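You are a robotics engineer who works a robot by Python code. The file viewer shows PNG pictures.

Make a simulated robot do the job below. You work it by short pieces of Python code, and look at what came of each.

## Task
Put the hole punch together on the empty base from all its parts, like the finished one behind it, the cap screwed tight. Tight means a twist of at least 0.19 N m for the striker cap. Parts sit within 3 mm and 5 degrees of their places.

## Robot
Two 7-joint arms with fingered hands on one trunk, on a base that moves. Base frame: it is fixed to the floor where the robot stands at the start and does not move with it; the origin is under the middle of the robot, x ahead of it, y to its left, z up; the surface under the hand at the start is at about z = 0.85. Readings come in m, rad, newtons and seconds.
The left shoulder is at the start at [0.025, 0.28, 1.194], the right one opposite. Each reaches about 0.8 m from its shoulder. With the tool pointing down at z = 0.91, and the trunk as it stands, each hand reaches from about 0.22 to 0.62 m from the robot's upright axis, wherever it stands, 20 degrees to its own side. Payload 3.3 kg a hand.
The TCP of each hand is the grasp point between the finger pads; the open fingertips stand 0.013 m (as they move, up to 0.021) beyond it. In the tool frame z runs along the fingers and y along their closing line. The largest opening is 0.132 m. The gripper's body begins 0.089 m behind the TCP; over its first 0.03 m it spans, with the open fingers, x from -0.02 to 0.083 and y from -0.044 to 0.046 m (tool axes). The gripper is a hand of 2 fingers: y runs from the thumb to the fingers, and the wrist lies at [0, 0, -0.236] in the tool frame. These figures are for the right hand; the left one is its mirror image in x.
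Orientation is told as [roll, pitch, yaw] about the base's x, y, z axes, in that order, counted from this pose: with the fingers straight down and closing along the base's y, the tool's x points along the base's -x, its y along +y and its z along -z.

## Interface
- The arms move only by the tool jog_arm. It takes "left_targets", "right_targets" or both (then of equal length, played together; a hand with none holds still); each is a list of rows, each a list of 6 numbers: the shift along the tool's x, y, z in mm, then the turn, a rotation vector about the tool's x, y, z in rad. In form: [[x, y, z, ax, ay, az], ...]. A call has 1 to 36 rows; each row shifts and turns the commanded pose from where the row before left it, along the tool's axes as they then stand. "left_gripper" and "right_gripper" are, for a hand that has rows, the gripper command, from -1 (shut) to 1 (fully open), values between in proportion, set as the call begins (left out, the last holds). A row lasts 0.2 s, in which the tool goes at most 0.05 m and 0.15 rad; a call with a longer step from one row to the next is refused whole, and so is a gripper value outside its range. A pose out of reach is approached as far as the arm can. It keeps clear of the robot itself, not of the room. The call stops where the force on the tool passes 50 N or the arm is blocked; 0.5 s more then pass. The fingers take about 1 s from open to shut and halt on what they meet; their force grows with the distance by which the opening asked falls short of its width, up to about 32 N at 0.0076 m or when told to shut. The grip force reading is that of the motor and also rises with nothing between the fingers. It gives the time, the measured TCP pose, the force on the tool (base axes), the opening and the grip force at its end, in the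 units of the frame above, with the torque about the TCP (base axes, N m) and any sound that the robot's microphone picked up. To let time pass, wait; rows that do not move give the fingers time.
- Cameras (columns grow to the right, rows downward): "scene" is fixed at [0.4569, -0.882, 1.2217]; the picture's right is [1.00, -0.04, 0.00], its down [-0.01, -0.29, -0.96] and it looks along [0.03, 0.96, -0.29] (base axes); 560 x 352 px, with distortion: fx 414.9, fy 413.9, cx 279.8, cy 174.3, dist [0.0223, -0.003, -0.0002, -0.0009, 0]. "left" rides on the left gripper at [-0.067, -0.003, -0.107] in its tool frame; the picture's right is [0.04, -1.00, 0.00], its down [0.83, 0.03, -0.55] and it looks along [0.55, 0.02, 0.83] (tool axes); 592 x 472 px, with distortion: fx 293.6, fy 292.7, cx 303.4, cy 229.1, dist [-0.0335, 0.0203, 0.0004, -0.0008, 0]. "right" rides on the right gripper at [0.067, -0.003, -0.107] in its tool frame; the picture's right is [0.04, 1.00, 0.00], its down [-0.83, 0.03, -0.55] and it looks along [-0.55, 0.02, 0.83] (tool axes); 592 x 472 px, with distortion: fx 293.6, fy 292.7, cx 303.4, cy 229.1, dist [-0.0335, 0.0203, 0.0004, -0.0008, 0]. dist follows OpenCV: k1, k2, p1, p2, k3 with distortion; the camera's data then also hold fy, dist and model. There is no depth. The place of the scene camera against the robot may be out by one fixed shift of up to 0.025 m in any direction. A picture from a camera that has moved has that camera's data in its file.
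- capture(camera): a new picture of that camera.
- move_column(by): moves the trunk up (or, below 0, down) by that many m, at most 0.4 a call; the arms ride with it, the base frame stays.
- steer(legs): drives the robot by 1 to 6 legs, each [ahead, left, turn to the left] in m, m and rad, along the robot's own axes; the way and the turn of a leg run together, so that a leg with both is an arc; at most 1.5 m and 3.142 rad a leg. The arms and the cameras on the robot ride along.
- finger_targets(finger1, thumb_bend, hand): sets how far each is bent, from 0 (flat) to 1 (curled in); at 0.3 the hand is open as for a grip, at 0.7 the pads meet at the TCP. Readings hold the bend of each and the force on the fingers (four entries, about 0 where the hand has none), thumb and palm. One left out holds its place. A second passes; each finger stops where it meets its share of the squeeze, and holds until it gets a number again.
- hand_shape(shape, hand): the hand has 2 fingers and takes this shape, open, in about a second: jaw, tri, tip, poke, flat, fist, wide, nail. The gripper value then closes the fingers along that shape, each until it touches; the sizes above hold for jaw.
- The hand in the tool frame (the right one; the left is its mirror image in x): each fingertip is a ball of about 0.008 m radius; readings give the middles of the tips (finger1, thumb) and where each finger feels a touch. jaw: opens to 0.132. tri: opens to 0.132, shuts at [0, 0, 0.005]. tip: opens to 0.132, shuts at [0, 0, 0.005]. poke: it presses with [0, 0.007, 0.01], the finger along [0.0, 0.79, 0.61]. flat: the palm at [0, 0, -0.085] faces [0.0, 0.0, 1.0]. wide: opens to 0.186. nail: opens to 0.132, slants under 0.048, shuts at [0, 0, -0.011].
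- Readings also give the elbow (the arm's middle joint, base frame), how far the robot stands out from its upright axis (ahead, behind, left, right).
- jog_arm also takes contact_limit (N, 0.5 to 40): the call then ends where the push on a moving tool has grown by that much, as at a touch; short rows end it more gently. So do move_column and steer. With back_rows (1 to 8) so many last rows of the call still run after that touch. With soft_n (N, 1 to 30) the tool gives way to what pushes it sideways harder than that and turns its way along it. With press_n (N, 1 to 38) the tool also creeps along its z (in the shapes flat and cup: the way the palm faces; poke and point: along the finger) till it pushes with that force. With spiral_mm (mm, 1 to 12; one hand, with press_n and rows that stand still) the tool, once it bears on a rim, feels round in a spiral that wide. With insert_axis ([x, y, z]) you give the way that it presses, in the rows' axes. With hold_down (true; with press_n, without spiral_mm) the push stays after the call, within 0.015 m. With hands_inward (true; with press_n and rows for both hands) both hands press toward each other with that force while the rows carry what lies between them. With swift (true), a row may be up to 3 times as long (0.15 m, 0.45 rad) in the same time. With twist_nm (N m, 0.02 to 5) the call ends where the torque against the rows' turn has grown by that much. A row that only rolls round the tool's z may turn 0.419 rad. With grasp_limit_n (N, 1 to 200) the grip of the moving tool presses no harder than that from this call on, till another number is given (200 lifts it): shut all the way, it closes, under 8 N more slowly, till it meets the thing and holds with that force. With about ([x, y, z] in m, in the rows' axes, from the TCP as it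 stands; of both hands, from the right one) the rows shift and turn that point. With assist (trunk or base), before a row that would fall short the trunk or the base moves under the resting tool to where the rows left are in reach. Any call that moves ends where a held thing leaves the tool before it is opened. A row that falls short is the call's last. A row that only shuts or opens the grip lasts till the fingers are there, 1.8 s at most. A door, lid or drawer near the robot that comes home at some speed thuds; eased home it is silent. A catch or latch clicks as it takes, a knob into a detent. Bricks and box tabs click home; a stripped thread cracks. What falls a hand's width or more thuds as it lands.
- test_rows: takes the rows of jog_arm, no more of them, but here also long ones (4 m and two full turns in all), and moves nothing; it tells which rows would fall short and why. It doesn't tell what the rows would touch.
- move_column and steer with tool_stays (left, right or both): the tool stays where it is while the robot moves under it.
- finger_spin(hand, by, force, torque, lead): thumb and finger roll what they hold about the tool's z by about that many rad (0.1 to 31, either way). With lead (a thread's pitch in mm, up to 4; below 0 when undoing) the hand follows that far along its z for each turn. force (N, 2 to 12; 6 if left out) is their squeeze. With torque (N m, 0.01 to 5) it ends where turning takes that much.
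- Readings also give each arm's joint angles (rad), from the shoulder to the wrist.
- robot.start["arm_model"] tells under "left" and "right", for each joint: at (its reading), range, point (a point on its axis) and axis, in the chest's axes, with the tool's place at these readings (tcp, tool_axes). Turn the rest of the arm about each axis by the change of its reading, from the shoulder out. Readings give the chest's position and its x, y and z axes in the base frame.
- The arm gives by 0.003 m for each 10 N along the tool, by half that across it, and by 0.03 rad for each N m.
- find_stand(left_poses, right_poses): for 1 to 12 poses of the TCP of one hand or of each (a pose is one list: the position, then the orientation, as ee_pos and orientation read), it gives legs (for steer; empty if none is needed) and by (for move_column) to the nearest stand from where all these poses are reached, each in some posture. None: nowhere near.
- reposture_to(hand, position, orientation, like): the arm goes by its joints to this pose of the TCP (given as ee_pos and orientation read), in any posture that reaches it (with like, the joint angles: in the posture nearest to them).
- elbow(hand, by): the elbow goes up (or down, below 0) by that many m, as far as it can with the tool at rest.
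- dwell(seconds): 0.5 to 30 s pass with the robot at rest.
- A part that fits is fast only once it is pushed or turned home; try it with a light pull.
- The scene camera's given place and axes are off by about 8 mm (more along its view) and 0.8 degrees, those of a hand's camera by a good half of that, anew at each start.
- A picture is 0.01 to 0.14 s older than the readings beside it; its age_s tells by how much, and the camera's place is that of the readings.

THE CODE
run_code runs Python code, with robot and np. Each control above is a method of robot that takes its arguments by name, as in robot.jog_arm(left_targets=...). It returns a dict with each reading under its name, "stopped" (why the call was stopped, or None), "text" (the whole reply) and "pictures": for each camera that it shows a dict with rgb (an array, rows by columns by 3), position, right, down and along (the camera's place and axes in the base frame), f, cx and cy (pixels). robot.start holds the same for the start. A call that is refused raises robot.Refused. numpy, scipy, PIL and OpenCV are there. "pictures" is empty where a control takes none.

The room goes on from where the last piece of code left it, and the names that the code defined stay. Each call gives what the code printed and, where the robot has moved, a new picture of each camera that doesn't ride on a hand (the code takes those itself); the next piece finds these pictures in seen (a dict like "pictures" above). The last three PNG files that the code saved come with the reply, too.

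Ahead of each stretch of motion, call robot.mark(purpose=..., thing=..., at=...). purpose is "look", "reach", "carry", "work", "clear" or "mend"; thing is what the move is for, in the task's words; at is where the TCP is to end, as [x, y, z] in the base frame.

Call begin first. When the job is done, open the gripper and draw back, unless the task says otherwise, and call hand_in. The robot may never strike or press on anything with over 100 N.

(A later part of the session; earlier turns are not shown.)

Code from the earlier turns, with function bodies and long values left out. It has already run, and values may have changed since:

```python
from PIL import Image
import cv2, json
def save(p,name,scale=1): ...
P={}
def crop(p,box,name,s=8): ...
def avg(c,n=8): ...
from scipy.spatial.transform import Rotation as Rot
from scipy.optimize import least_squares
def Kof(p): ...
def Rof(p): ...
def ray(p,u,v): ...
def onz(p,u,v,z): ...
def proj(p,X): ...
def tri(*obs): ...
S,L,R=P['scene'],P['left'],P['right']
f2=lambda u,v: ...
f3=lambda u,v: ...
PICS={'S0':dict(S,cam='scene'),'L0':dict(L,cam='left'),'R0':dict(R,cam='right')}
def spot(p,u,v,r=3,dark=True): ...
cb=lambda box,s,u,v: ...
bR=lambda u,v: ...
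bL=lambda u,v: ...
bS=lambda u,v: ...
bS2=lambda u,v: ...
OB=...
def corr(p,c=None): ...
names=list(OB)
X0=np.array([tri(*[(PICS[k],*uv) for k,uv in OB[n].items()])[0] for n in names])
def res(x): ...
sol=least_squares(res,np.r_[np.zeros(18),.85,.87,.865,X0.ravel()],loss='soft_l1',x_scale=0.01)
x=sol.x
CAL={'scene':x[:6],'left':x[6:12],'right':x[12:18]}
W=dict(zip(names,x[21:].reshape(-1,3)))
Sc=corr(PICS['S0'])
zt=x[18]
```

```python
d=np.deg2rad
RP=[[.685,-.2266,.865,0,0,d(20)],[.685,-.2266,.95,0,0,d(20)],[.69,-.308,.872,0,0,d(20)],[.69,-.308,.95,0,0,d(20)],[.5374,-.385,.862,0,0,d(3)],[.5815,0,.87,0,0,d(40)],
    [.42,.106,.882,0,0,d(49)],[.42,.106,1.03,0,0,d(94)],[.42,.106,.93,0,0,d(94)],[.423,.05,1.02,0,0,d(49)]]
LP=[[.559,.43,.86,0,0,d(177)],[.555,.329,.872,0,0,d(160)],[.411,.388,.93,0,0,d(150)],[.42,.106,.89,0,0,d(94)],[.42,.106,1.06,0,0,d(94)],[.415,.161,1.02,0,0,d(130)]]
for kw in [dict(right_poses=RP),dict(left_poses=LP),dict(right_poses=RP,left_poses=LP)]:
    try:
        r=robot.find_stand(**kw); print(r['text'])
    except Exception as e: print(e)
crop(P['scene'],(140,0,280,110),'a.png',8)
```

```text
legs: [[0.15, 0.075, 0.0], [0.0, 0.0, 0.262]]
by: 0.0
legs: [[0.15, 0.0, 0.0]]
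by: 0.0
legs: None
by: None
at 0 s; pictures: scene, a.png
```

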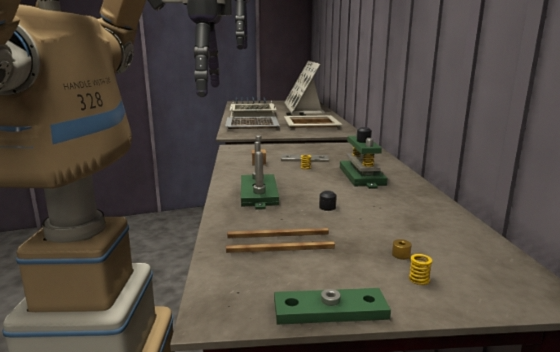

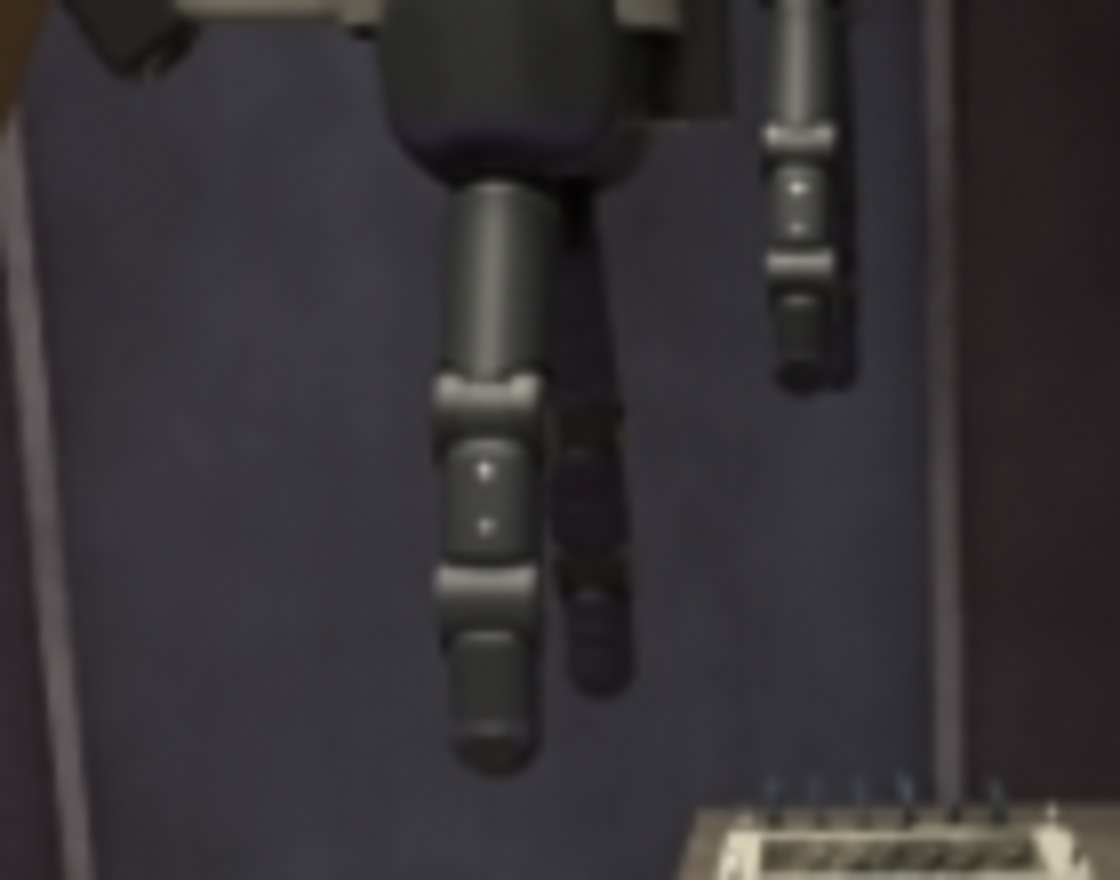

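```python
AM=robot.start['arm_model']
R0T=np.diag([-1.,1,-1])
def Rtool(o): return Rot.from_euler('xyz',o).as_matrix()@R0T
def rodr(a,t):
    K=np.array([[0,-a[2],a[1]],[a[2],0,-a[0]],[-a[1],a[0],0]]); return np.eye(3)+np.sin(t)*K+(1-np.cos(t))*K@K
ARM={h:dict(at=np.array(m['at']),rng=np.array(m['range']),pt=np.array(m['point']),ax=np.array(m['axis'])/np.linalg.norm(m['axis'],axis=1)[:,None],tcp=np.array(m['tcp']),R=np.array(m['tool_axes']).T) for h,m in AM.items()}
def fk(h,q,full=False):
    m=ARM[h]; Rm=np.eye(3); t=np.zeros(3); pts=[];axs=[]
    for i in range(7):
        pts.append(Rm@m['pt'][i]+t); axs.append(Rm@m['ax'][i])
        Ri=rodr(m['ax'][i],q[i]-m['at'][i]); t=t+Rm@(m['pt'][i]-Ri@m['pt'][i]); Rm=Rm@Ri
    p=Rm@m['tcp']+t; Rr=Rm@m['R']
    return (p,Rr,np.array(pts),np.array(axs)) if full else (p,Rr)
C0=np.array(robot.start['chest position']); CA=np.array(robot.start['chest axes']).T
for h in ARM: print(C0+CA@fk(h,ARM[h]['at'])[0],robot.start[h+'_ee_pos'], C0+CA@fk(h,ARM[h]['at'],True)[2][3])
def ik(h,p,Rt,q0,C,A,margin=0.04,it=80):
    m=ARM[h]; p=A.T@(np.array(p)-C); Rt=A.T@Rt; q=np.array(q0,float); lo=m['rng'][:,0]+margin; hi=m['rng'][:,1]-margin
    q=np.clip(q,lo,hi)
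    for k in range(it):
        pp,Rr,pts,axs=fk(h,q,True)
        e=np.r_[p-pp,0.3*Rot.from_matrix(Rt@Rr.T).as_rotvec()]
        if np.linalg.norm(e)<2e-4: break
        J=np.vstack([np.cross(axs,pp-pts).T,0.3*axs.T]); free=np.ones(7,bool)
        for _ in range(3):
            Jf=J*free; dq=Jf.T@np.linalg.solve(Jf@Jf.T+1e-4*np.eye(6),e)
            bad=((q<=lo+1e-6)&(dq<0))|((q>=hi-1e-6)&(dq>0))
            if not bad.any(): break
            free&=~bad
        dq*=min(1,0.25/np.abs(dq).max()); q=np.clip(q+dq,lo,hi)
    return q,np.linalg.norm(e)
def stand(dx,dy,th,dz):
    Rz=Rot.from_euler('z',th).as_matrix(); return Rz@C0+[dx,dy,dz],Rz@CA
for st in [(0,0,0,0),(.08,0,0,0),(.1,0,0,0),(.12,0,0,0),(.12,0,0,-.06),(.12,0,0,.06),(.12,.04,0,0),(.1,.04,.15,0)]:
    C,A=stand(*st); print(st)
    for h,PP in (('right',RP),('left',LP)):
        out=[]
        for ps in PP:
            q0=ARM[h]['at'].copy(); q0[6]+= ps[5]*(1 if h=='left' else -1)
            q,e=ik(h,ps[:3],Rtool(ps[3:]),q0,C,A); out.append(round(e*1000))
        print('  ',h,out)
```

```text
[0.3861 0.1261 1.2155] [0.3897, 0.1242, 1.2144] [0.1571 0.2187 1.4471]
[ 0.3519 -0.2034  1.1526] [0.355, -0.2033, 1.1502] [ 0.1921 -0.3504  1.4234]
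(0, 0, 0, 0)
   right [152, 149, 155, 140, 4, 76, 72, 70, 66, 35]
   left [37, 15, 0, 0, 0, 0]
(0.08, 0, 0, 0)
   right [68, 72, 70, 63, 0, 35, 43, 46, 42, 5]
   left [0, 0, 0, 0, 0, 0]
(0.1, 0, 0, 0)
   right [46, 48, 47, 52, 0, 42, 41, 43, 45, 1]
   left [0, 0, 0, 0, 0, 0]
(0.12, 0, 0, 0)
   right [25, 24, 26, 34, 0, 30, 40, 41, 39, 0]
   left [0, 0, 0, 0, 0, 0]
(0.12, 0, 0, -0.06)
   right [26, 40, 30, 47, 0, 22, 47, 36, 50, 0]
   left [0, 0, 0, 0, 0, 0]
(0.12, 0, 0, 0.06)
   right [32, 25, 33, 29, 0, 47, 41, 41, 40, 0]
   left [0, 0, 0, 0, 0, 0]
(0.12, 0.04, 0, 0)
   right [21, 27, 29, 37, 0, 0, 12, 7, 10, 0]
   left [0, 0, 0, 0, 0, 0]
(0.1, 0.04, 0.15, 0)
   right [0, 5, 13, 19, 0, 0, 0, 0, 0, 0]
   left [0, 0, 0, 0, 0, 0]
at 0 s; pictures: none, as the robot has not moved
```

```python
rng=np.random.default_rng(0)
def gik(h,ps,C,A,n=12):
    m=ARM[h]; out=[]
    for i in range(n):
        q0=rng.uniform(m['rng'][:,0],m['rng'][:,1]); q,e=ik(h,ps[:3],Rtool(ps[3:]),q0,C,A,it=60); out.append((e,q))
    out.sort(key=lambda t:t[0]); return out
C,A=stand(.12,0,0,0)
for ps in [RP[0],RP[5],RP[6],RP[7]]:
    print(ps)
    for e,q in gik('right',ps,C,A,16)[:5]: print('   ',round(e*1000),q,C+A@fk('right',q,True)[2][3])
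ST={}
def upd(r):
    for k,v in r.items():
        if k not in('pictures','text'): ST[k]=v
    return r
upd(robot.start)
def pose(h): return np.array(ST[h+'_ee_pos']),Rtool(ST[h+'_orientation'])
def row(p0,R0,p1,R1): return list(R0.T@(np.array(p1)-p0)*1000)+list(Rot.from_matrix(R0.T@R1).as_rotvec())
p0,R0=pose('right')
for ps in [[.565,-.2266,.865,0,0,d(20)],[.30,.106,.882,0,0,d(49)],[.30,.106,1.03,0,0,d(94)],[.46,0,.87,0,0,d(40)]]:
    print(robot.test_rows(right_targets=[row(p0,R0,ps[:3],Rtool(ps[3:]))])['text'])
```

```text
[0.685, -0.2266, 0.865, 0, 0, np.float64(0.3490658503988659)]
code6:30: RuntimeWarning: divide by zero encountered in scalar divide
  dq*=min(1,0.25/np.abs(dq).max()); q=np.clip(q+dq,lo,hi)
    0 [ 1.3505 -0.1793  0.0148  0.1691  0.6659 -1.4772 -2.4132] [ 0.4308 -0.2288  1.1506]
    0 [ 1.3584 -0.1798  0.0226  0.1536  0.6671 -1.467  -2.4148] [ 0.4312 -0.2289  1.1529]
    0 [ 1.2248 -0.1535 -0.0963  0.4199  0.5884 -1.633  -2.3296] [ 0.4239 -0.2331  1.1148]
    22 [ 1.5853 -0.1359 -2.5256  0.2571 -1.1395  0.9184  0.2889] [ 0.432  -0.2246  1.1666]
    25 [ 1.5935 -0.0675  2.5256  0.2805  1.1121  0.9238  2.3235] [ 0.4375 -0.277   1.1689]
[0.5815, 0, 0.87, 0, 0, np.float64(0.6981317007977318)]
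    22 [ 1.9154 -0.3614 -2.5256  1.0431 -0.6023  0.7269  0.9638] [ 0.4064 -0.162   1.2546]
    29 [ 0.8325 -0.3614 -0.612   1.1317  0.5124 -1.9575 -2.058 ] [ 0.3545 -0.1621  1.0252]
    30 [ 1.8355 -0.3614 -2.3613  0.9385 -0.9132  0.6945  0.7528] [ 0.4085 -0.1586  1.2362]
    30 [ 1.83   -0.3614 -2.3545  0.9302 -0.9321  0.6949  0.7382] [ 0.4087 -0.1585  1.2348]
    39 [ 1.245  -0.3614 -0.089   0.3486 -1.3029 -1.6169 -0.5161] [ 0.4105 -0.175   1.1259]
[0.42, 0.106, 0.882, 0, 0, np.float64(0.8552113334772214)]
    40 [ 1.6204 -0.3614 -1.6207  1.3106 -1.4261  0.0257  0.8201] [ 0.4083 -0.1508  1.1978]
    40 [ 1.6204 -0.3614 -1.6207  1.3106 -1.4261  0.0257  0.8201] [ 0.4083 -0.1508  1.1978]
    40 [ 1.6204 -0.3614 -1.6207  1.3106 -1.4261  0.0257  0.8201] [ 0.4083 -0.1508  1.1978]
    72 [ 0.4817 -0.3614 -1.0568  1.5711  0.4304 -1.9671 -1.7094] [ 0.2745 -0.1543  0.9624]
    188 [ 1.4038 -0.3614  2.5256  0.0749  1.4261  0.6656  2.4622] [ 0.4145 -0.1926  1.1169]
[0.42, 0.106, 1.03, 0, 0, np.float64(1.6406094968746698)]
    37 [ 2.2835 -0.3614 -1.7747  1.3907 -1.1457  0.7133  0.2242] [ 0.3526 -0.1514  1.3551]
    39 [ 2.2766 -0.3614 -1.7656  1.3846 -1.1734  0.7155  0.2077] [ 0.3536 -0.1513  1.3538]
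    40 [ 2.3844 -0.3614 -1.8986  1.4558 -0.9108  0.7851  0.3524] [ 0.3379 -0.1522  1.3729]
    41 [ 2.3816 -0.3614 -1.8949  1.4528 -0.9247  0.7897  0.3435] [ 0.3383 -0.1522  1.3724]
    42 [ 2.3773 -0.3614 -1.8897  1.4488 -0.9431  0.7935  0.3317] [ 0.339  -0.1521  1.3717]
right hand would fall short: row 1 (row 1: joint 3 at its end (1 is at the shoulder); short by 0.031 m and 0.035 rad; another posture of the arm reaches the last pose; with assist the robot looks for a place from which the rows are in reach)
right fingertips at the last pose, as now bent (base frame): [[0.539, -0.157, 0.862], [0.59, -0.297, 0.862]]
right hand would fall short: row 1 (row 1: the arm would meet the robot's body; short by 0.127 m and 0.262 rad; no clear posture reaches the last pose from here; it does with the base 0.0 m ahead and 0.1 to the left; it does with the tool turned by [0.262, 0.017, 0.0] rad about the base axes; with assist the robot looks for a place from which the rows are in reach)
right fingertips at the last pose, as now bent (base frame): [[0.244, 0.155, 0.878], [0.356, 0.057, 0.879]]
right hand would fall short: row 1 (row 1: the arm would meet the robot's body; short by 0.091 m and 0.436 rad; no clear posture reaches the last pose from here; it does with the base 0.0 m ahead and 0.1 to the left; it does with the tool turned by [0.524, 0.035, 0.0] rad about the base axes; with assist the robot looks for a place from which the rows are in reach)
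right fingertips at the last pose, as now bent (base frame): [[0.226, 0.101, 1.026], [0.373, 0.111, 1.027]]
right hand would fall short: row 1 (row 1: the arm would meet the robot's body; short by 0.054 m and 0.105 rad; no clear posture reaches the last pose from here; it does with the base 0.1 m ahead and 0.0 to the left; it does with the tool turned by [0.262, -0.017, 0.0] rad about the base axes; with assist the robot looks for a place from which the rows are in reach)
right fingertips at the last pose, as now bent (base frame): [[0.412, 0.056, 0.867], [0.507, -0.057, 0.867]]
at 0 s; pictures: scene
```

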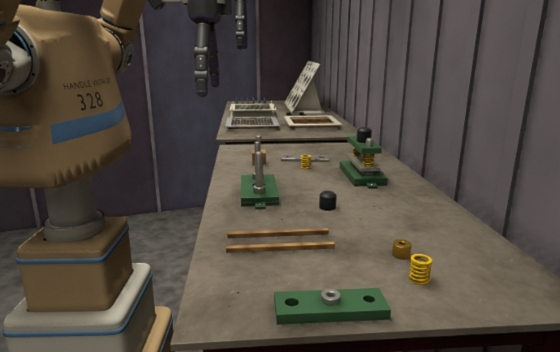

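```python
import warnings; warnings.filterwarnings('ignore')
Lc,Rc=corr(PICS['L0']),corr(PICS['R0'])
im=Image.fromarray(L['rgb']).crop((250,130,450,380)).resize((1000,1250),Image.BICUBIC); im.save('a.png')
im=Image.fromarray(S['rgb']).crop((0,100,230,352)).resize((1150,1260),Image.BICUBIC); im.save('b.png')
im=Image.fromarray(np.clip(R['rgb'][:100].astype(float)*2,0,255).astype(np.uint8)).resize((592*3,300),Image.BICUBIC); im.save('c.png')
print('stage1 blue, right corner',tri((Lc,*f2(806,457)),(Sc,*f3(305,783))))
print('stage1 blue, left corner',tri((Lc,*f2(655,463)),(Sc,*f3(384,680))))
print('stage2 blue, right corner',tri((Lc,*f2(806,371)),(Sc,*f3(365,995))))
print('stage2 blue, left corner',tri((Lc,*f2(618,380)),(Sc,*f3(457,820))))
print('stage3 blue, left corner',tri((Lc,*f2(592,318)),(Sc,*f3(517,950))))
print('chest blue left end',tri((Lc,*f2(556,703)),(Sc,*f3(368,325))))
for z in (0.1,.2,.3): print(onz(Rc,*f2(660,66),z),onz(Rc,*f2(860,68),z),onz(Rc,*f2(588,5),z),onz(Rc,*f2(922,5),z))
print('feet',onz(Rc,*f2(1030,120),0),onz(Rc,*f2(512,130),0),onz(Rc,*f2(398,78),0))
```

```text
stage1 blue, right corner (array([ 0.0861, -0.0848,  0.7657]), [0.0012, 0.0012])
stage1 blue, left corner (array([0.0857, 0.0861, 0.7679]), [0.0008, 0.0008])
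stage2 blue, right corner (array([ 0.1223, -0.1218,  0.6141]), [0.0028, 0.0028])
stage2 blue, left corner (array([0.118 , 0.1253, 0.6105]), [0.0038, 0.0038])
stage3 blue, left corner (array([0.1474, 0.1625, 0.4434]), [0.0067, 0.0067])
chest blue left end (array([0.0739, 0.1776, 1.0577]), [0.0035, 0.0035])
[ 0.254  -0.1242  0.1   ] [0.2424 0.208  0.1   ] [ 0.1775 -0.2451  0.1   ] [0.1561 0.2834 0.1   ]
[ 0.2565 -0.1311  0.2   ] [0.246  0.1725 0.2   ] [ 0.1866 -0.2416  0.2   ] [0.1671 0.2414 0.2   ]
[ 0.2591 -0.138   0.3   ] [0.2495 0.137  0.3   ] [ 0.1958 -0.2381  0.3   ] [0.1781 0.1995 0.3   ]
feet [0.306  0.5847 0.    ] [ 0.3642 -0.3884  0.    ] [ 0.2877 -0.5922  0.    ]
at 0 s; pictures: a.png, b.png, c.png
```

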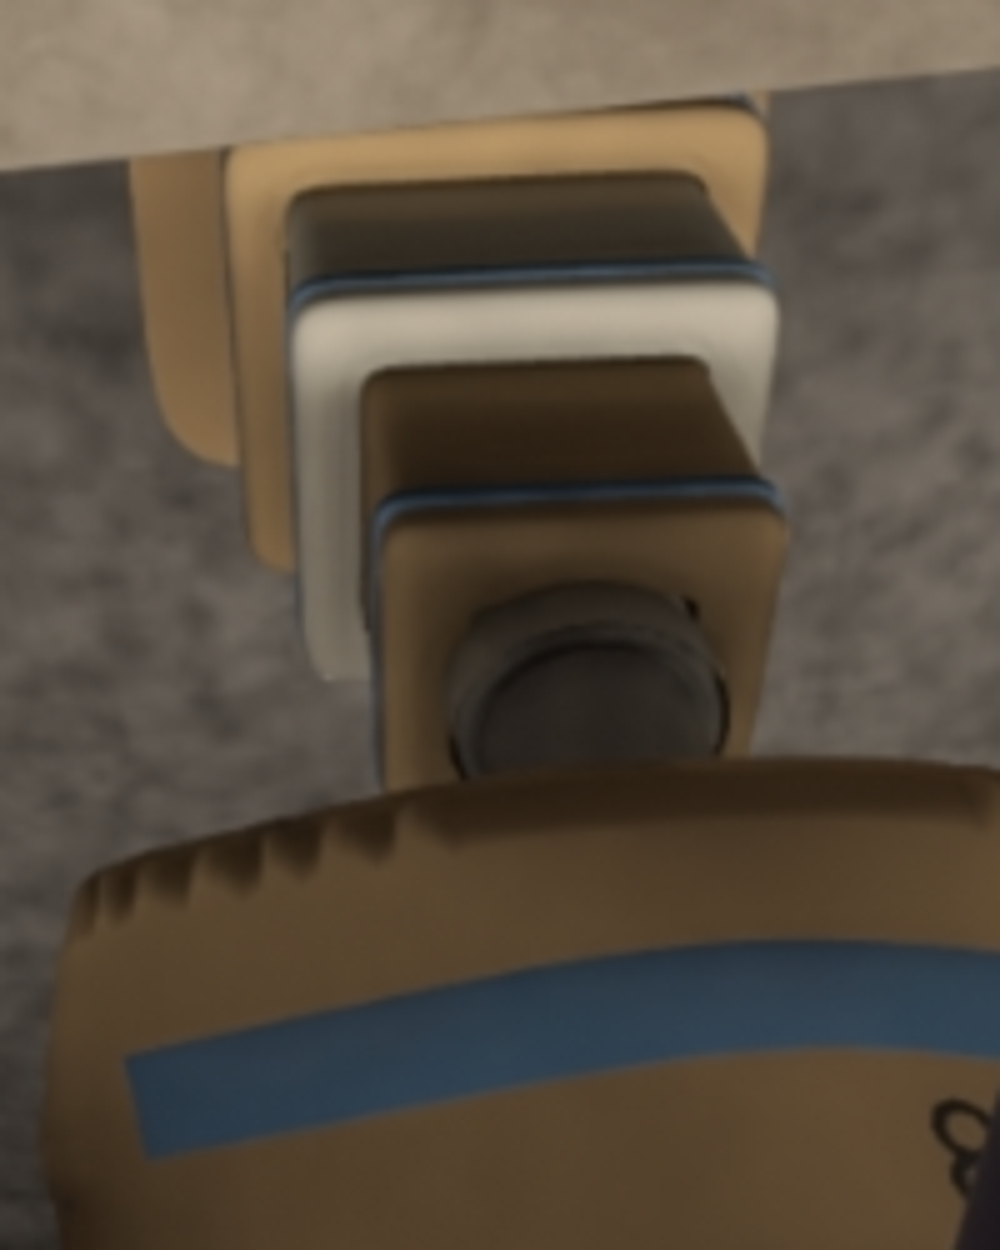

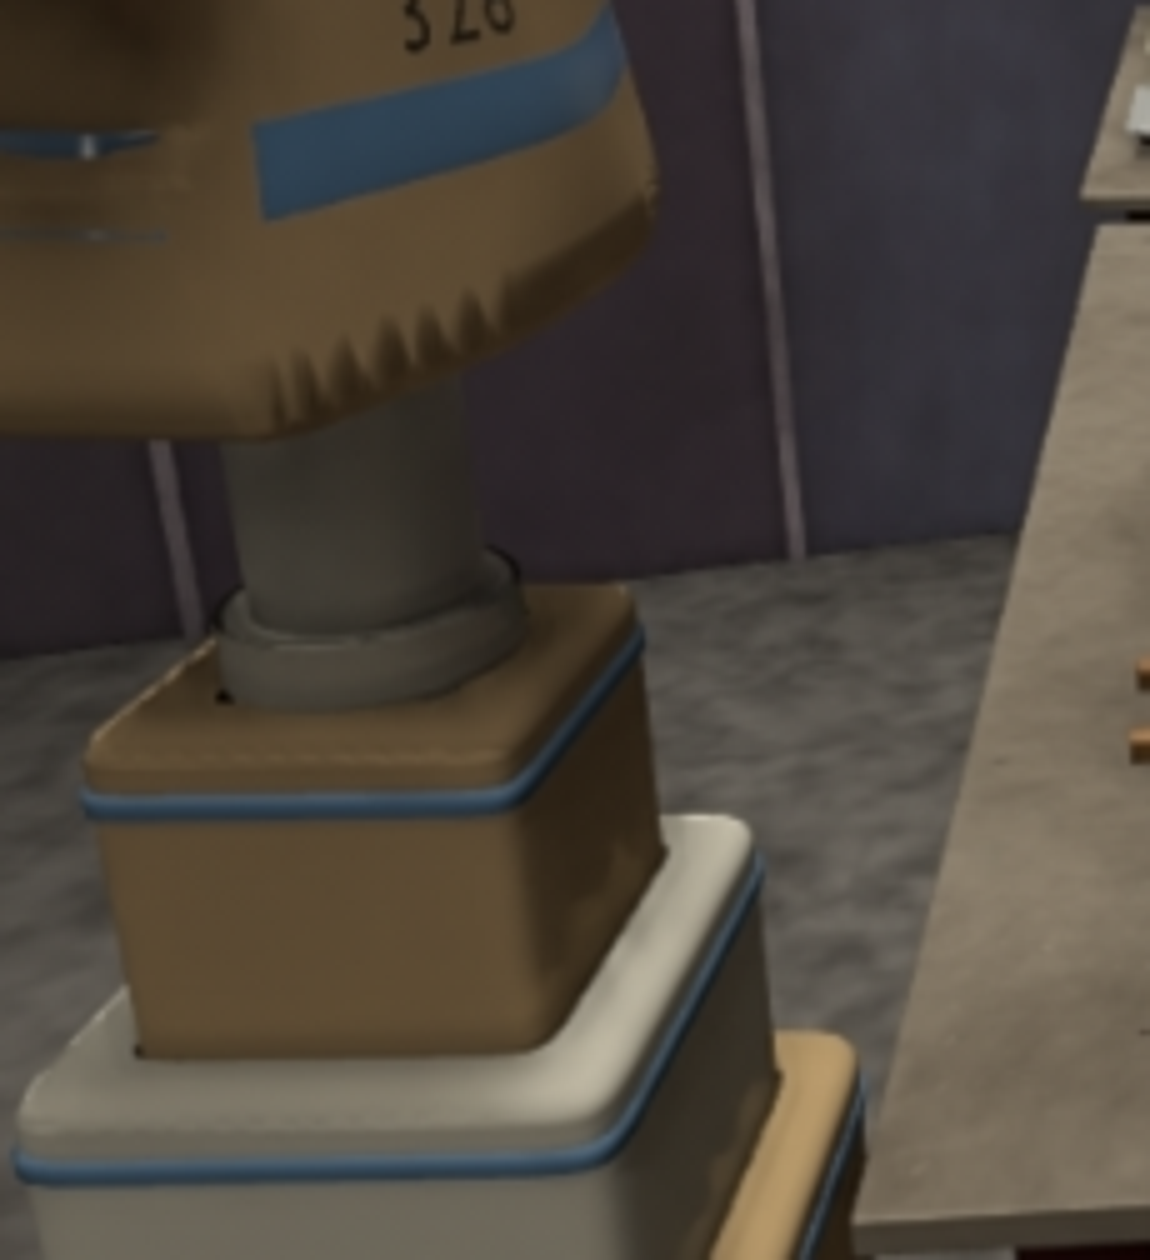

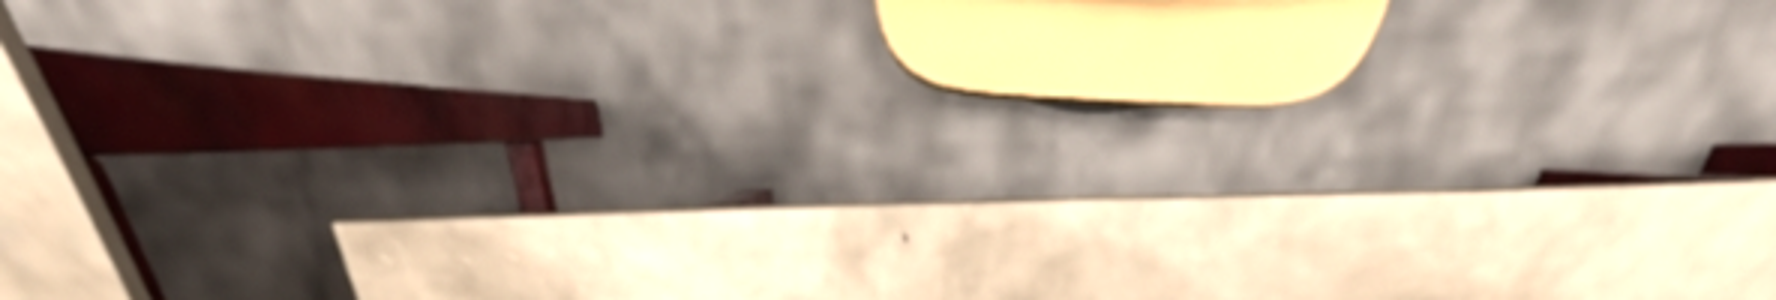

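```python
def tolocal(ps,st):
    dx,dy,th,dz=st; Rz=Rot.from_euler('z',-th).as_matrix()
    return Rz@(np.array(ps[:3])-[dx,dy,dz]),Rz@Rtool(ps[3:])
def seqrows(h,seq,st):
    p0,R0=pose(h); rows=[]
    for ps in seq:
        p1,R1=tolocal(ps,st); rows.append(row(p0,R0,p1,R1)); p0,R0=p1,R1
    return rows
def Y(x,y,z,yaw): return [x,y,z,0,0,d(yaw)]
RS=[Y(.685,-.2266,.97,20),Y(.685,-.2266,.865,20),Y(.66,-.2,1.0,20),Y(.42,.106,1.02,49),Y(.42,.106,.882,49),Y(.42,.106,1.02,49),
    Y(.69,-.308,.97,20),Y(.69,-.308,.872,20),Y(.66,-.28,1.0,20),Y(.423,.05,1.02,60),Y(.423,.05,.91,60),Y(.423,.05,1.02,60),
    Y(.5374,-.385,.97,3),Y(.5374,-.385,.862,3),Y(.5374,-.385,1.0,3),Y(.42,.106,1.03,94),Y(.42,.106,.93,94),Y(.42,.106,1.03,94),Y(.5815,0,.87,60)]
LS=[Y(.559,.43,.97,-3),Y(.559,.43,.86,-3),Y(.559,.43,1.02,-3),Y(.42,.106,1.02,-86),Y(.42,.106,.89,-86),Y(.42,.106,1.02,-86),Y(.555,.329,.872,-40),Y(.415,.161,1.02,-60),Y(.415,.161,.91,-60),Y(.411,.388,.93,-30),Y(.42,.106,1.08,-50),Y(.42,.106,.96,-50)]
LS2=[ps[:5]+[ps[5]+np.pi] for ps in LS]; LS2=[Y(.52,.35,1.1,90)]+LS2
def park(h,n,yaw=0):
    p0,R0=pose(h); s=1 if h=='left' else -1
    return [row(p0,R0,[.35,s*.35,1.1],R0)]+[[0]*6]*(n-1)
def short(t): return ' | '.join(l for l in t.split('\n') if 'fingertips' not in l)[:700]
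for st in [(.14,.07,.1,0),(.14,.08,.15,0),(.15,.05,.15,0),(.12,.06,.2,0)]:
    print('==',st)
    for h,o,seq in (('right','left',RS),('left','right',LS),('left','right',LS2)):
        try:
            rows=seqrows(h,seq,st); r=robot.test_rows(**{h+'_targets':rows,o+'_targets':park(o,len(rows))}); print('  ',short(r['text']))
        except Exception as e: print('  ',e)
```

```text
== (0.14, 0.07, 0.1, 0)
   row 19 goes too far
   every row is in reach
   every row is in reach
== (0.14, 0.08, 0.15, 0)
   row 19 goes too far
   every row is in reach
   every row is in reach
== (0.15, 0.05, 0.15, 0)
   row 19 goes too far
   every row is in reach
   every row is in reach
== (0.12, 0.06, 0.2, 0)
   row 19 goes too far
   every row is in reach
   every row is in reach
at 0 s; pictures: scene
```

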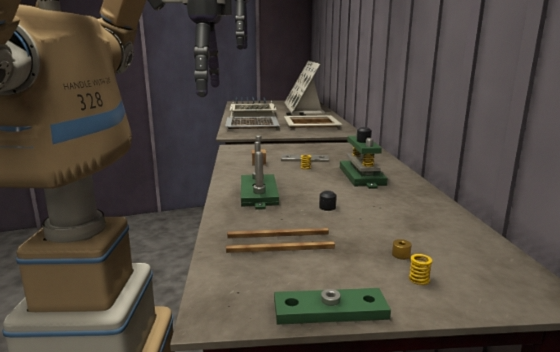

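```python
RSa=RS[:11]; RSb=RS[12:]+[Y(.42,.106,1.03,94)]
for st in [(.14,.07,.1,0),(.14,.08,.15,0),(.15,.05,.15,0),(.12,.06,.2,0),(.12,.07,.15,0),(.10,.06,.2,0),(.10,.05,.25,0),(.07,.04,.3,0)]:
    print('==',st)
    for h,o,seq in (('right','left',RSa),('right','left',RSb),('left','right',LS)):
        try:
            rows=seqrows(h,seq,st); r=robot.test_rows(**{h+'_targets':rows,o+'_targets':park(o,len(rows))}); print('  ',short(r['text'])[:330])
        except Exception as e: print('  ',e)
```

```text
== (0.14, 0.07, 0.1, 0)
   every row is in reach
   every row is in reach
   every row is in reach
== (0.14, 0.08, 0.15, 0)
   every row is in reach
   right hand would fall short: row 3 (row 3: joint 3, 5 at its end (1 is at the shoulder); short by 0.03 m and 0.0 rad; another posture of the arm reaches the last pose; with assist the robot looks for a place from which the rows are in reach)
   every row is in reach
== (0.15, 0.05, 0.15, 0)
   every row is in reach
   right hand would fall short: row 3, 5 (row 3: joint 3, 5 at its end (1 is at the shoulder); short by 0.013 m and 0.0 rad; another posture of the arm reaches the last pose; with assist the robot looks for a place from which the rows are in reach)
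   every row is in reach
== (0.12, 0.06, 0.2, 0)
   every row is in reach
   right hand would fall short: row 3 (row 3: joint 3, 5 at its end (1 is at the shoulder); short by 0.034 m and 0.0 rad; another posture of the arm reaches the last pose; with assist the robot looks for a place from which the rows are in reach)
   every row is in reach
== (0.12, 0.07, 0.15, 0)
   right hand would fall short: row 7 (row 7: joint 3 at its end (1 is at the shoulder); short by 0.012 m and 0.017 rad; another posture of the arm reaches the last pose; with assist the robot looks for a place from which the rows are in reach)
   every row is in reach
   every row is in reach
== (0.1, 0.06, 0.2, 0)
   right hand would fall short: row 7, 8 (row 7: joint 3 at its end (1 is at the shoulder); short by 0.021 m and 0.017 rad; another posture of the arm reaches the last pose; with assist the robot looks for a place from which the rows are in reach)
   right hand would fall short: row 3 (row 3: joint 3, 5 at its end (1 is at the shoulder); short by 0.008 m and 0.0 rad; another posture of the arm reaches the last pose; with assist the robot looks for a place from which the rows are in reach)
   left hand would fall short: row 4, 5, 6, 12 (row 4: the arm would meet the robot's body; short by 0.011 m and 0.035 rad; another posture of the arm reaches the last pose; with assist the robot looks for a place from which the rows are in reach)
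== (0.1, 0.05, 0.25, 0)
   every row is in reach
   right hand would fall short: row 1, 3, 4 (row 1: joint 3, 5 at its end (1 is at the shoulder); short by 0.046 m and 0.017 rad; another posture of the arm reaches the last pose; with assist the robot looks for a place from which the rows are in reach)
   left hand would fall short: row 3, 4, 5, 6, 11, 12 (row 3: joint 3 at its end (1 is at the shoulder); short by 0.047 m and 0.0 rad; the last pose is in reach with the trunk moved by 0.05 m; with assist the robot looks for a place from which the rows are in reach)
== (0.07, 0.04, 0.3, 0)
   right hand would fall short: row 7, 8 (row 7: joint 3 at its end (1 is at the shoulder); short by 0.026 m and 0.017 rad; another posture of the arm reaches the last pose; with assist the robot looks for a place from which the rows are in reach)
   right hand would fall short: row 1, 3, 4 (row 1: joint 3, 5 at its end (1 is at the shoulder); short by 0.061 m and 0.035 rad; another posture of the arm reaches the last pose; with assist the robot looks for a place from which the rows are in reach)
   left hand would fall short: row 1, 2, 3, 4, 5, 6, 7, 11, 12 (row 1: joint 3 at its end (1 is at the shoulder); short by 0.13 m and 0.14 rad; the last pose is in reach with the trunk moved by -0.25 m; with assist the robot looks for a place from which the rows are in reach)
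at 0 s; pictures: scene
```

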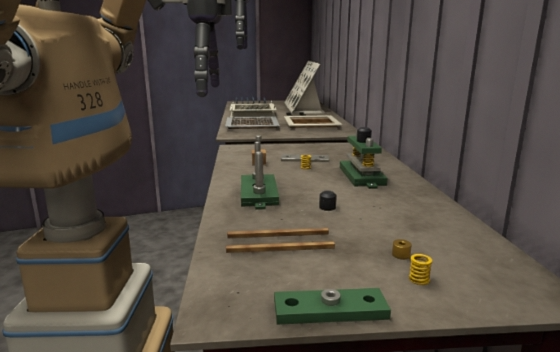

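```python
from scipy.spatial.transform import Slerp
LOG=[]
def show(r,hs=('left','right')):
    s='t=%.1f stopped=%s'%(r.get('t',-1),r.get('stopped'))
    for h in hs:
        if h+'_ee_pos' in r:
            s+='\n %s p=%s o=%s F=%s M=%s open=%s ff=%s'%(h,r[h+'_ee_pos'],np.round(np.rad2deg(r[h+'_orientation']),2).tolist(),r[h+'_contact_force'],r[h+'_moment'],r[h+'_opening'],r[h+'_finger_force'])
    known=set(robot.start.keys())
    for k,v in r.items():
        if k not in known: s+='\n %s: %s'%(k,v)
    ex=[l for l in r['text'].split('\n') if l.split(':')[0] not in r]
    if ex: s+='\n TEXT: '+' | '.join(ex)
    print(s)
def dense(p0,R0,wps,rad=0.04):
    P_=[np.array(p0,float)]+[np.array(w[0],float) for w in wps]; Rs=[R0]+[w[1] for w in wps]
    n=len(P_)-1; sl=Slerp(np.arange(n+1),Rot.from_matrix(np.array(Rs)))
    us=np.linspace(0,n,200*n+1); pts=np.array([np.interp(us,np.arange(n+1),np.array(P_)[:,k]) for k in range(3)]).T
    for i in range(1,n):
        la=np.linalg.norm(P_[i]-P_[i-1]); lb=np.linalg.norm(P_[i+1]-P_[i])
        if min(la,lb)<1e-4: continue
        r_=rad[i-1] if hasattr(rad,'__len__') else rad
        a=min(r_/la,.5); b=min(r_/lb,.5)
        if a<=0: continue
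        A_=P_[i]+(P_[i-1]-P_[i])*a; B_=P_[i]+(P_[i+1]-P_[i])*b
        m=(us>=i-a)&(us<=i+b); uu=us[m]; t=np.where(uu<i,0.5*(uu-(i-a))/a,0.5+0.5*(uu-i)/b)[:,None]
        pts[m]=(1-t)**2*A_+2*t*(1-t)*P_[i]+t*t*B_
    rots=sl(us)
    return pts,rots
def mkrows(h,wps,v=0.04,w=0.12,rad=0.04,n=None,start=None):
    p0,R0=pose(h) if start is None else start
    pts,rots=dense(p0,R0,wps,rad)
    c=np.r_[0,np.cumsum(np.maximum(np.linalg.norm(np.diff(pts,axis=0),axis=1)/v,(rots[:-1].inv()*rots[1:]).magnitude()/w)+1e-9)]
    def prof(n):
        k=np.arange(n)+.5; s=np.minimum(1,np.minimum(k/1.8,(n-k)/2.2)); return s
    if n is None:
        n=1
        while prof(n).sum()<c[-1]*min(1,1) and n<36 and (prof(n)/prof(n).sum()*c[-1]).max()>1.0: n+=1
        if c[-1]>0.5: n=max(n,2)
        if c[-1]>1.0: n=max(n,3)
    s=prof(n); tt=np.cumsum(s)/s.sum()*c[-1]
    idx=np.interp(tt,c,np.arange(len(c))); sl=Slerp(np.arange(len(c)),rots)
    rows=[]; pa,Ra=p0,R0
    for i in idx:
        pb=np.array([np.interp(i,np.arange(len(c)),pts[:,k]) for k in range(3)]); Rb=sl(min(i,len(c)-1)).as_matrix()
        rows.append([float(z) for z in row(pa,Ra,pb,Rb)]); pa,Ra=pb,Rb
    return rows
def Rz(yaw): return Rtool([0,0,d(yaw)])
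def G(mm): return float(np.clip(2*mm/132-1,-1,1))
def go(left=None,right=None,test=False,v=0.04,w=0.12,rad=0.04,tail=0,**kw):
    W_={h:wp for h,wp in (('left',left),('right',right)) if wp is not None}
    W_={h:[(q[0],Rz(q[1]) if np.isscalar(q[1]) else q[1]) for q in wp] for h,wp in W_.items()}
    rd=lambda h: rad[h] if isinstance(rad,dict) else rad
    n=max(len(mkrows(h,wp,v,w,rd(h))) for h,wp in W_.items())
    a={h+'_targets':mkrows(h,wp,v,w,rd(h),n)+[[0]*6]*tail for h,wp in W_.items()}
    t=robot.test_rows(**a)['text']
    if test or 'every row is in reach' not in t:
        print(n,'rows;',short(t)); return None
    r=upd(robot.jog_arm(**a,**kw)); LOG.append(r); show(r,tuple(W_)); return r
def snap(c,name,n=1):
    p=avg(c,n); p['cam']=c
    if c!='scene': p['tcp']=pose(c); p['tips']=ST[c+'_fingertips']
    PICS[name]=p; return p
for st in [(.15,.07,.08,0),(.15,.08,.07,0),(.13,.07,.1,0),(.14,.06,.1,0),(.14,.08,.1,0),(.15,.07,.1,0),(.14,.07,.07,0)]:
    print(st,[ 'every' in robot.test_rows(**{h+'_targets':seqrows(h,seq,st),o+'_targets':park(o,len(seq))})['text'] for h,o,seq in (('right','left',RSa),('right','left',RSb),('left','right',LS))])
robot.mark(purpose='look',thing='room under the table',at=[.285,-.203,1.15])
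go(right=[([.285,-.203,1.15],0)])
p=snap('right','R1',3); Image.fromarray((255*(p['rgb']/255.)**0.7).astype(np.uint8)).resize((1184,944),Image.BICUBIC).save('a.png')
```

```text
(0.15, 0.07, 0.08, 0) [True, False, True]
(0.15, 0.08, 0.07, 0) [True, True, True]
(0.13, 0.07, 0.1, 0) [False, True, True]
(0.14, 0.06, 0.1, 0) [True, False, True]
(0.14, 0.08, 0.1, 0) [True, True, True]
(0.15, 0.07, 0.1, 0) [True, True, True]
(0.14, 0.07, 0.07, 0) [False, False, True]
t=1.9 stopped=None
 right p=[0.2858, -0.2007, 1.1509] o=[0.06, 0.17, 0.06] F=[-0.8, -0.9, 0.2] M=[0.0, 0.01, 0.01] open=0.1318 ff=0.0
 right joints allow a turn about the tool's z of: [1.396, -4.538]
at 2 s; pictures: scene, a.png
```

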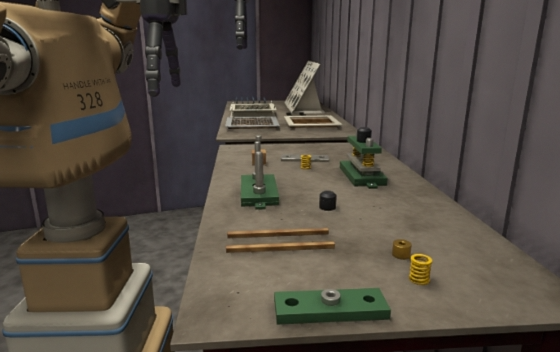

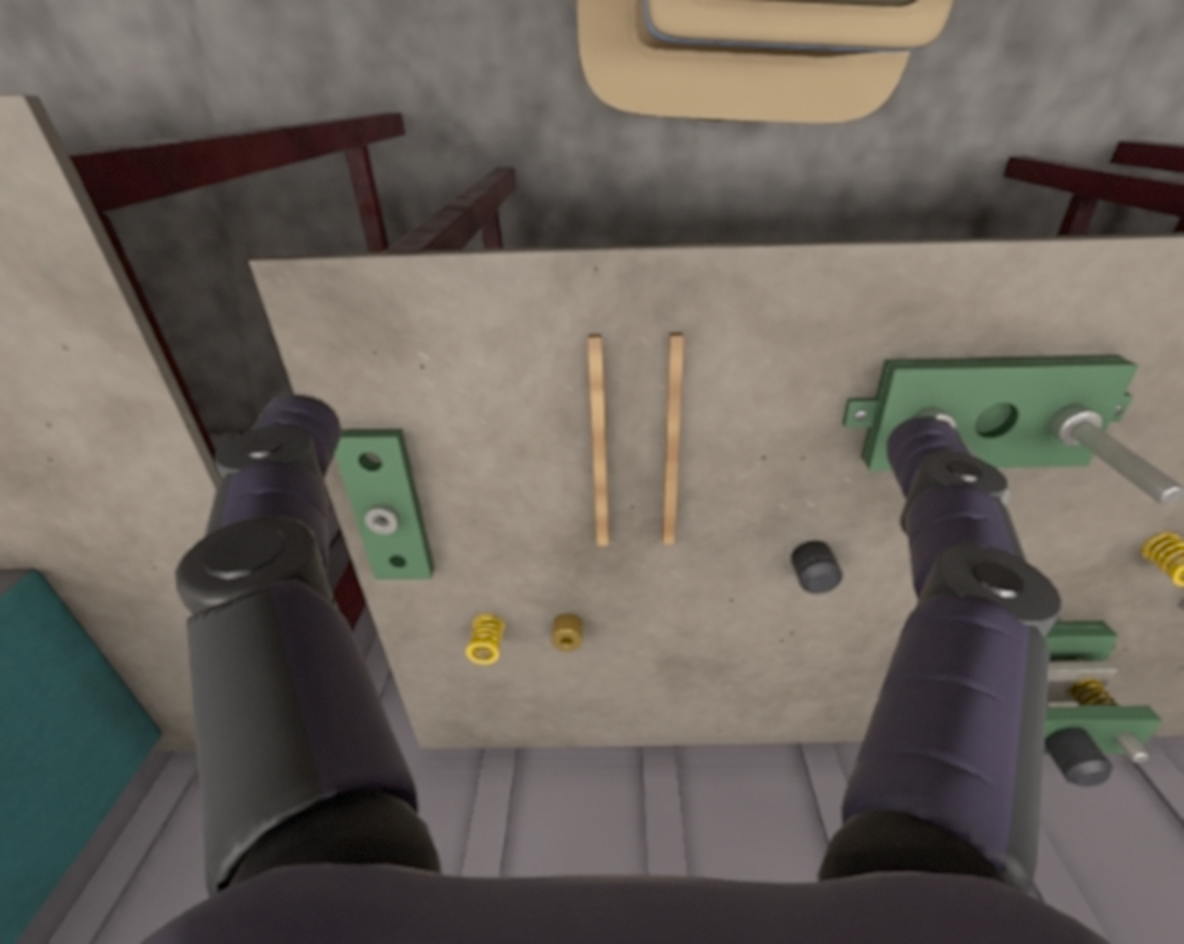

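```python
print(ST['robot x, y, heading'],ST['chest position'],ST['right_joint angles'])
def chest(): return np.array(ST['chest position']),np.array(ST['chest axes']).T
def fkw(h):
    C,A=chest(); p,R_=fk(h,ST[h+'_joint angles']); return C+A@p
print(fkw('right'),fkw('left'),ST['left_ee_pos'])
th=.095; V=np.array([[np.sin(th),-(1-np.cos(th))],[1-np.cos(th),np.sin(th)]])/th
a,l=np.linalg.solve(V,[.148,.079])
robot.mark(purpose='reach',thing='die',at=[.45,-.096,1.15])
r=upd(robot.steer(legs=[[a,l,th]])); print(r['text'])
for c,n in (('right','R2'),('left','L2')): save(snap(c,n,3),n+'.png',2)
```

```text
[-0.0024, -0.0005, -0.002] [0.0094, -0.0008, 1.1929] [2.752, 0.447, -1.972, 2.023, -1.248, 0.983, 1.525]
[ 0.2814 -0.2005  1.1529] [0.3857 0.1262 1.2161] [0.3892, 0.1243, 1.2144]
t: 4.0
left_ee_pos: [0.528, 0.2402, 1.214]
left_orientation: [0.001, 0.004, 0.091]
left_contact_force: [0.1, 0.8, 0.3]
left_moment: [-0.02, 0.03, -0.05]
left_opening: 0.1318
left_finger_force: 0.1
left_shape: jaw
left_bend: [0.3, 0.3]
left_finger forces: [0.0, 0.0, 0.0, 0.0, 0.0, 0.0]
left_fingertips: [[-0.0009, 0.0739, 0.0051], [-0.0004, -0.0752, 0.0055]]
left_joint angles: [2.768, -0.157, -2.525, 1.23, -0.97, 1.44, -1.911]
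left_elbow: [0.2874, 0.3114, 1.4477]
right_ee_pos: [0.4531, -0.0952, 1.1531]
right_orientation: [0.001, 0.001, 0.091]
right_contact_force: [0.2, -0.3, -0.5]
right_moment: [-0.03, 0.01, 0.03]
right_opening: 0.1318
right_finger_force: 0.1
right_shape: jaw
right_bend: [0.3, 0.3]
right_finger forces: [0.0, 0.0, 0.0, 0.1, 0.0, 0.0]
right_fingertips: [[0.0003, 0.0744, 0.0048], [0.0003, -0.0739, 0.005]]
right_joint angles: [2.754, 0.445, -1.972, 2.021, -1.248, 0.984, 1.525]
right_elbow: [0.332, -0.2887, 1.4394]
trunk travel left (down, up): [-0.475, 0.286]
robot x, y, heading: [0.1502, 0.076, 0.092]
stands out: [0.482, 0.3, 0.339, 0.449]
chest position: [0.1595, 0.0783, 1.1941]
chest axes: [[0.9953, 0.0922, -0.0294], [-0.0922, 0.9957, 0.0006], [0.0293, 0.0022, 0.9996]]
at 4 s; pictures: scene, R2.png, L2.png
```

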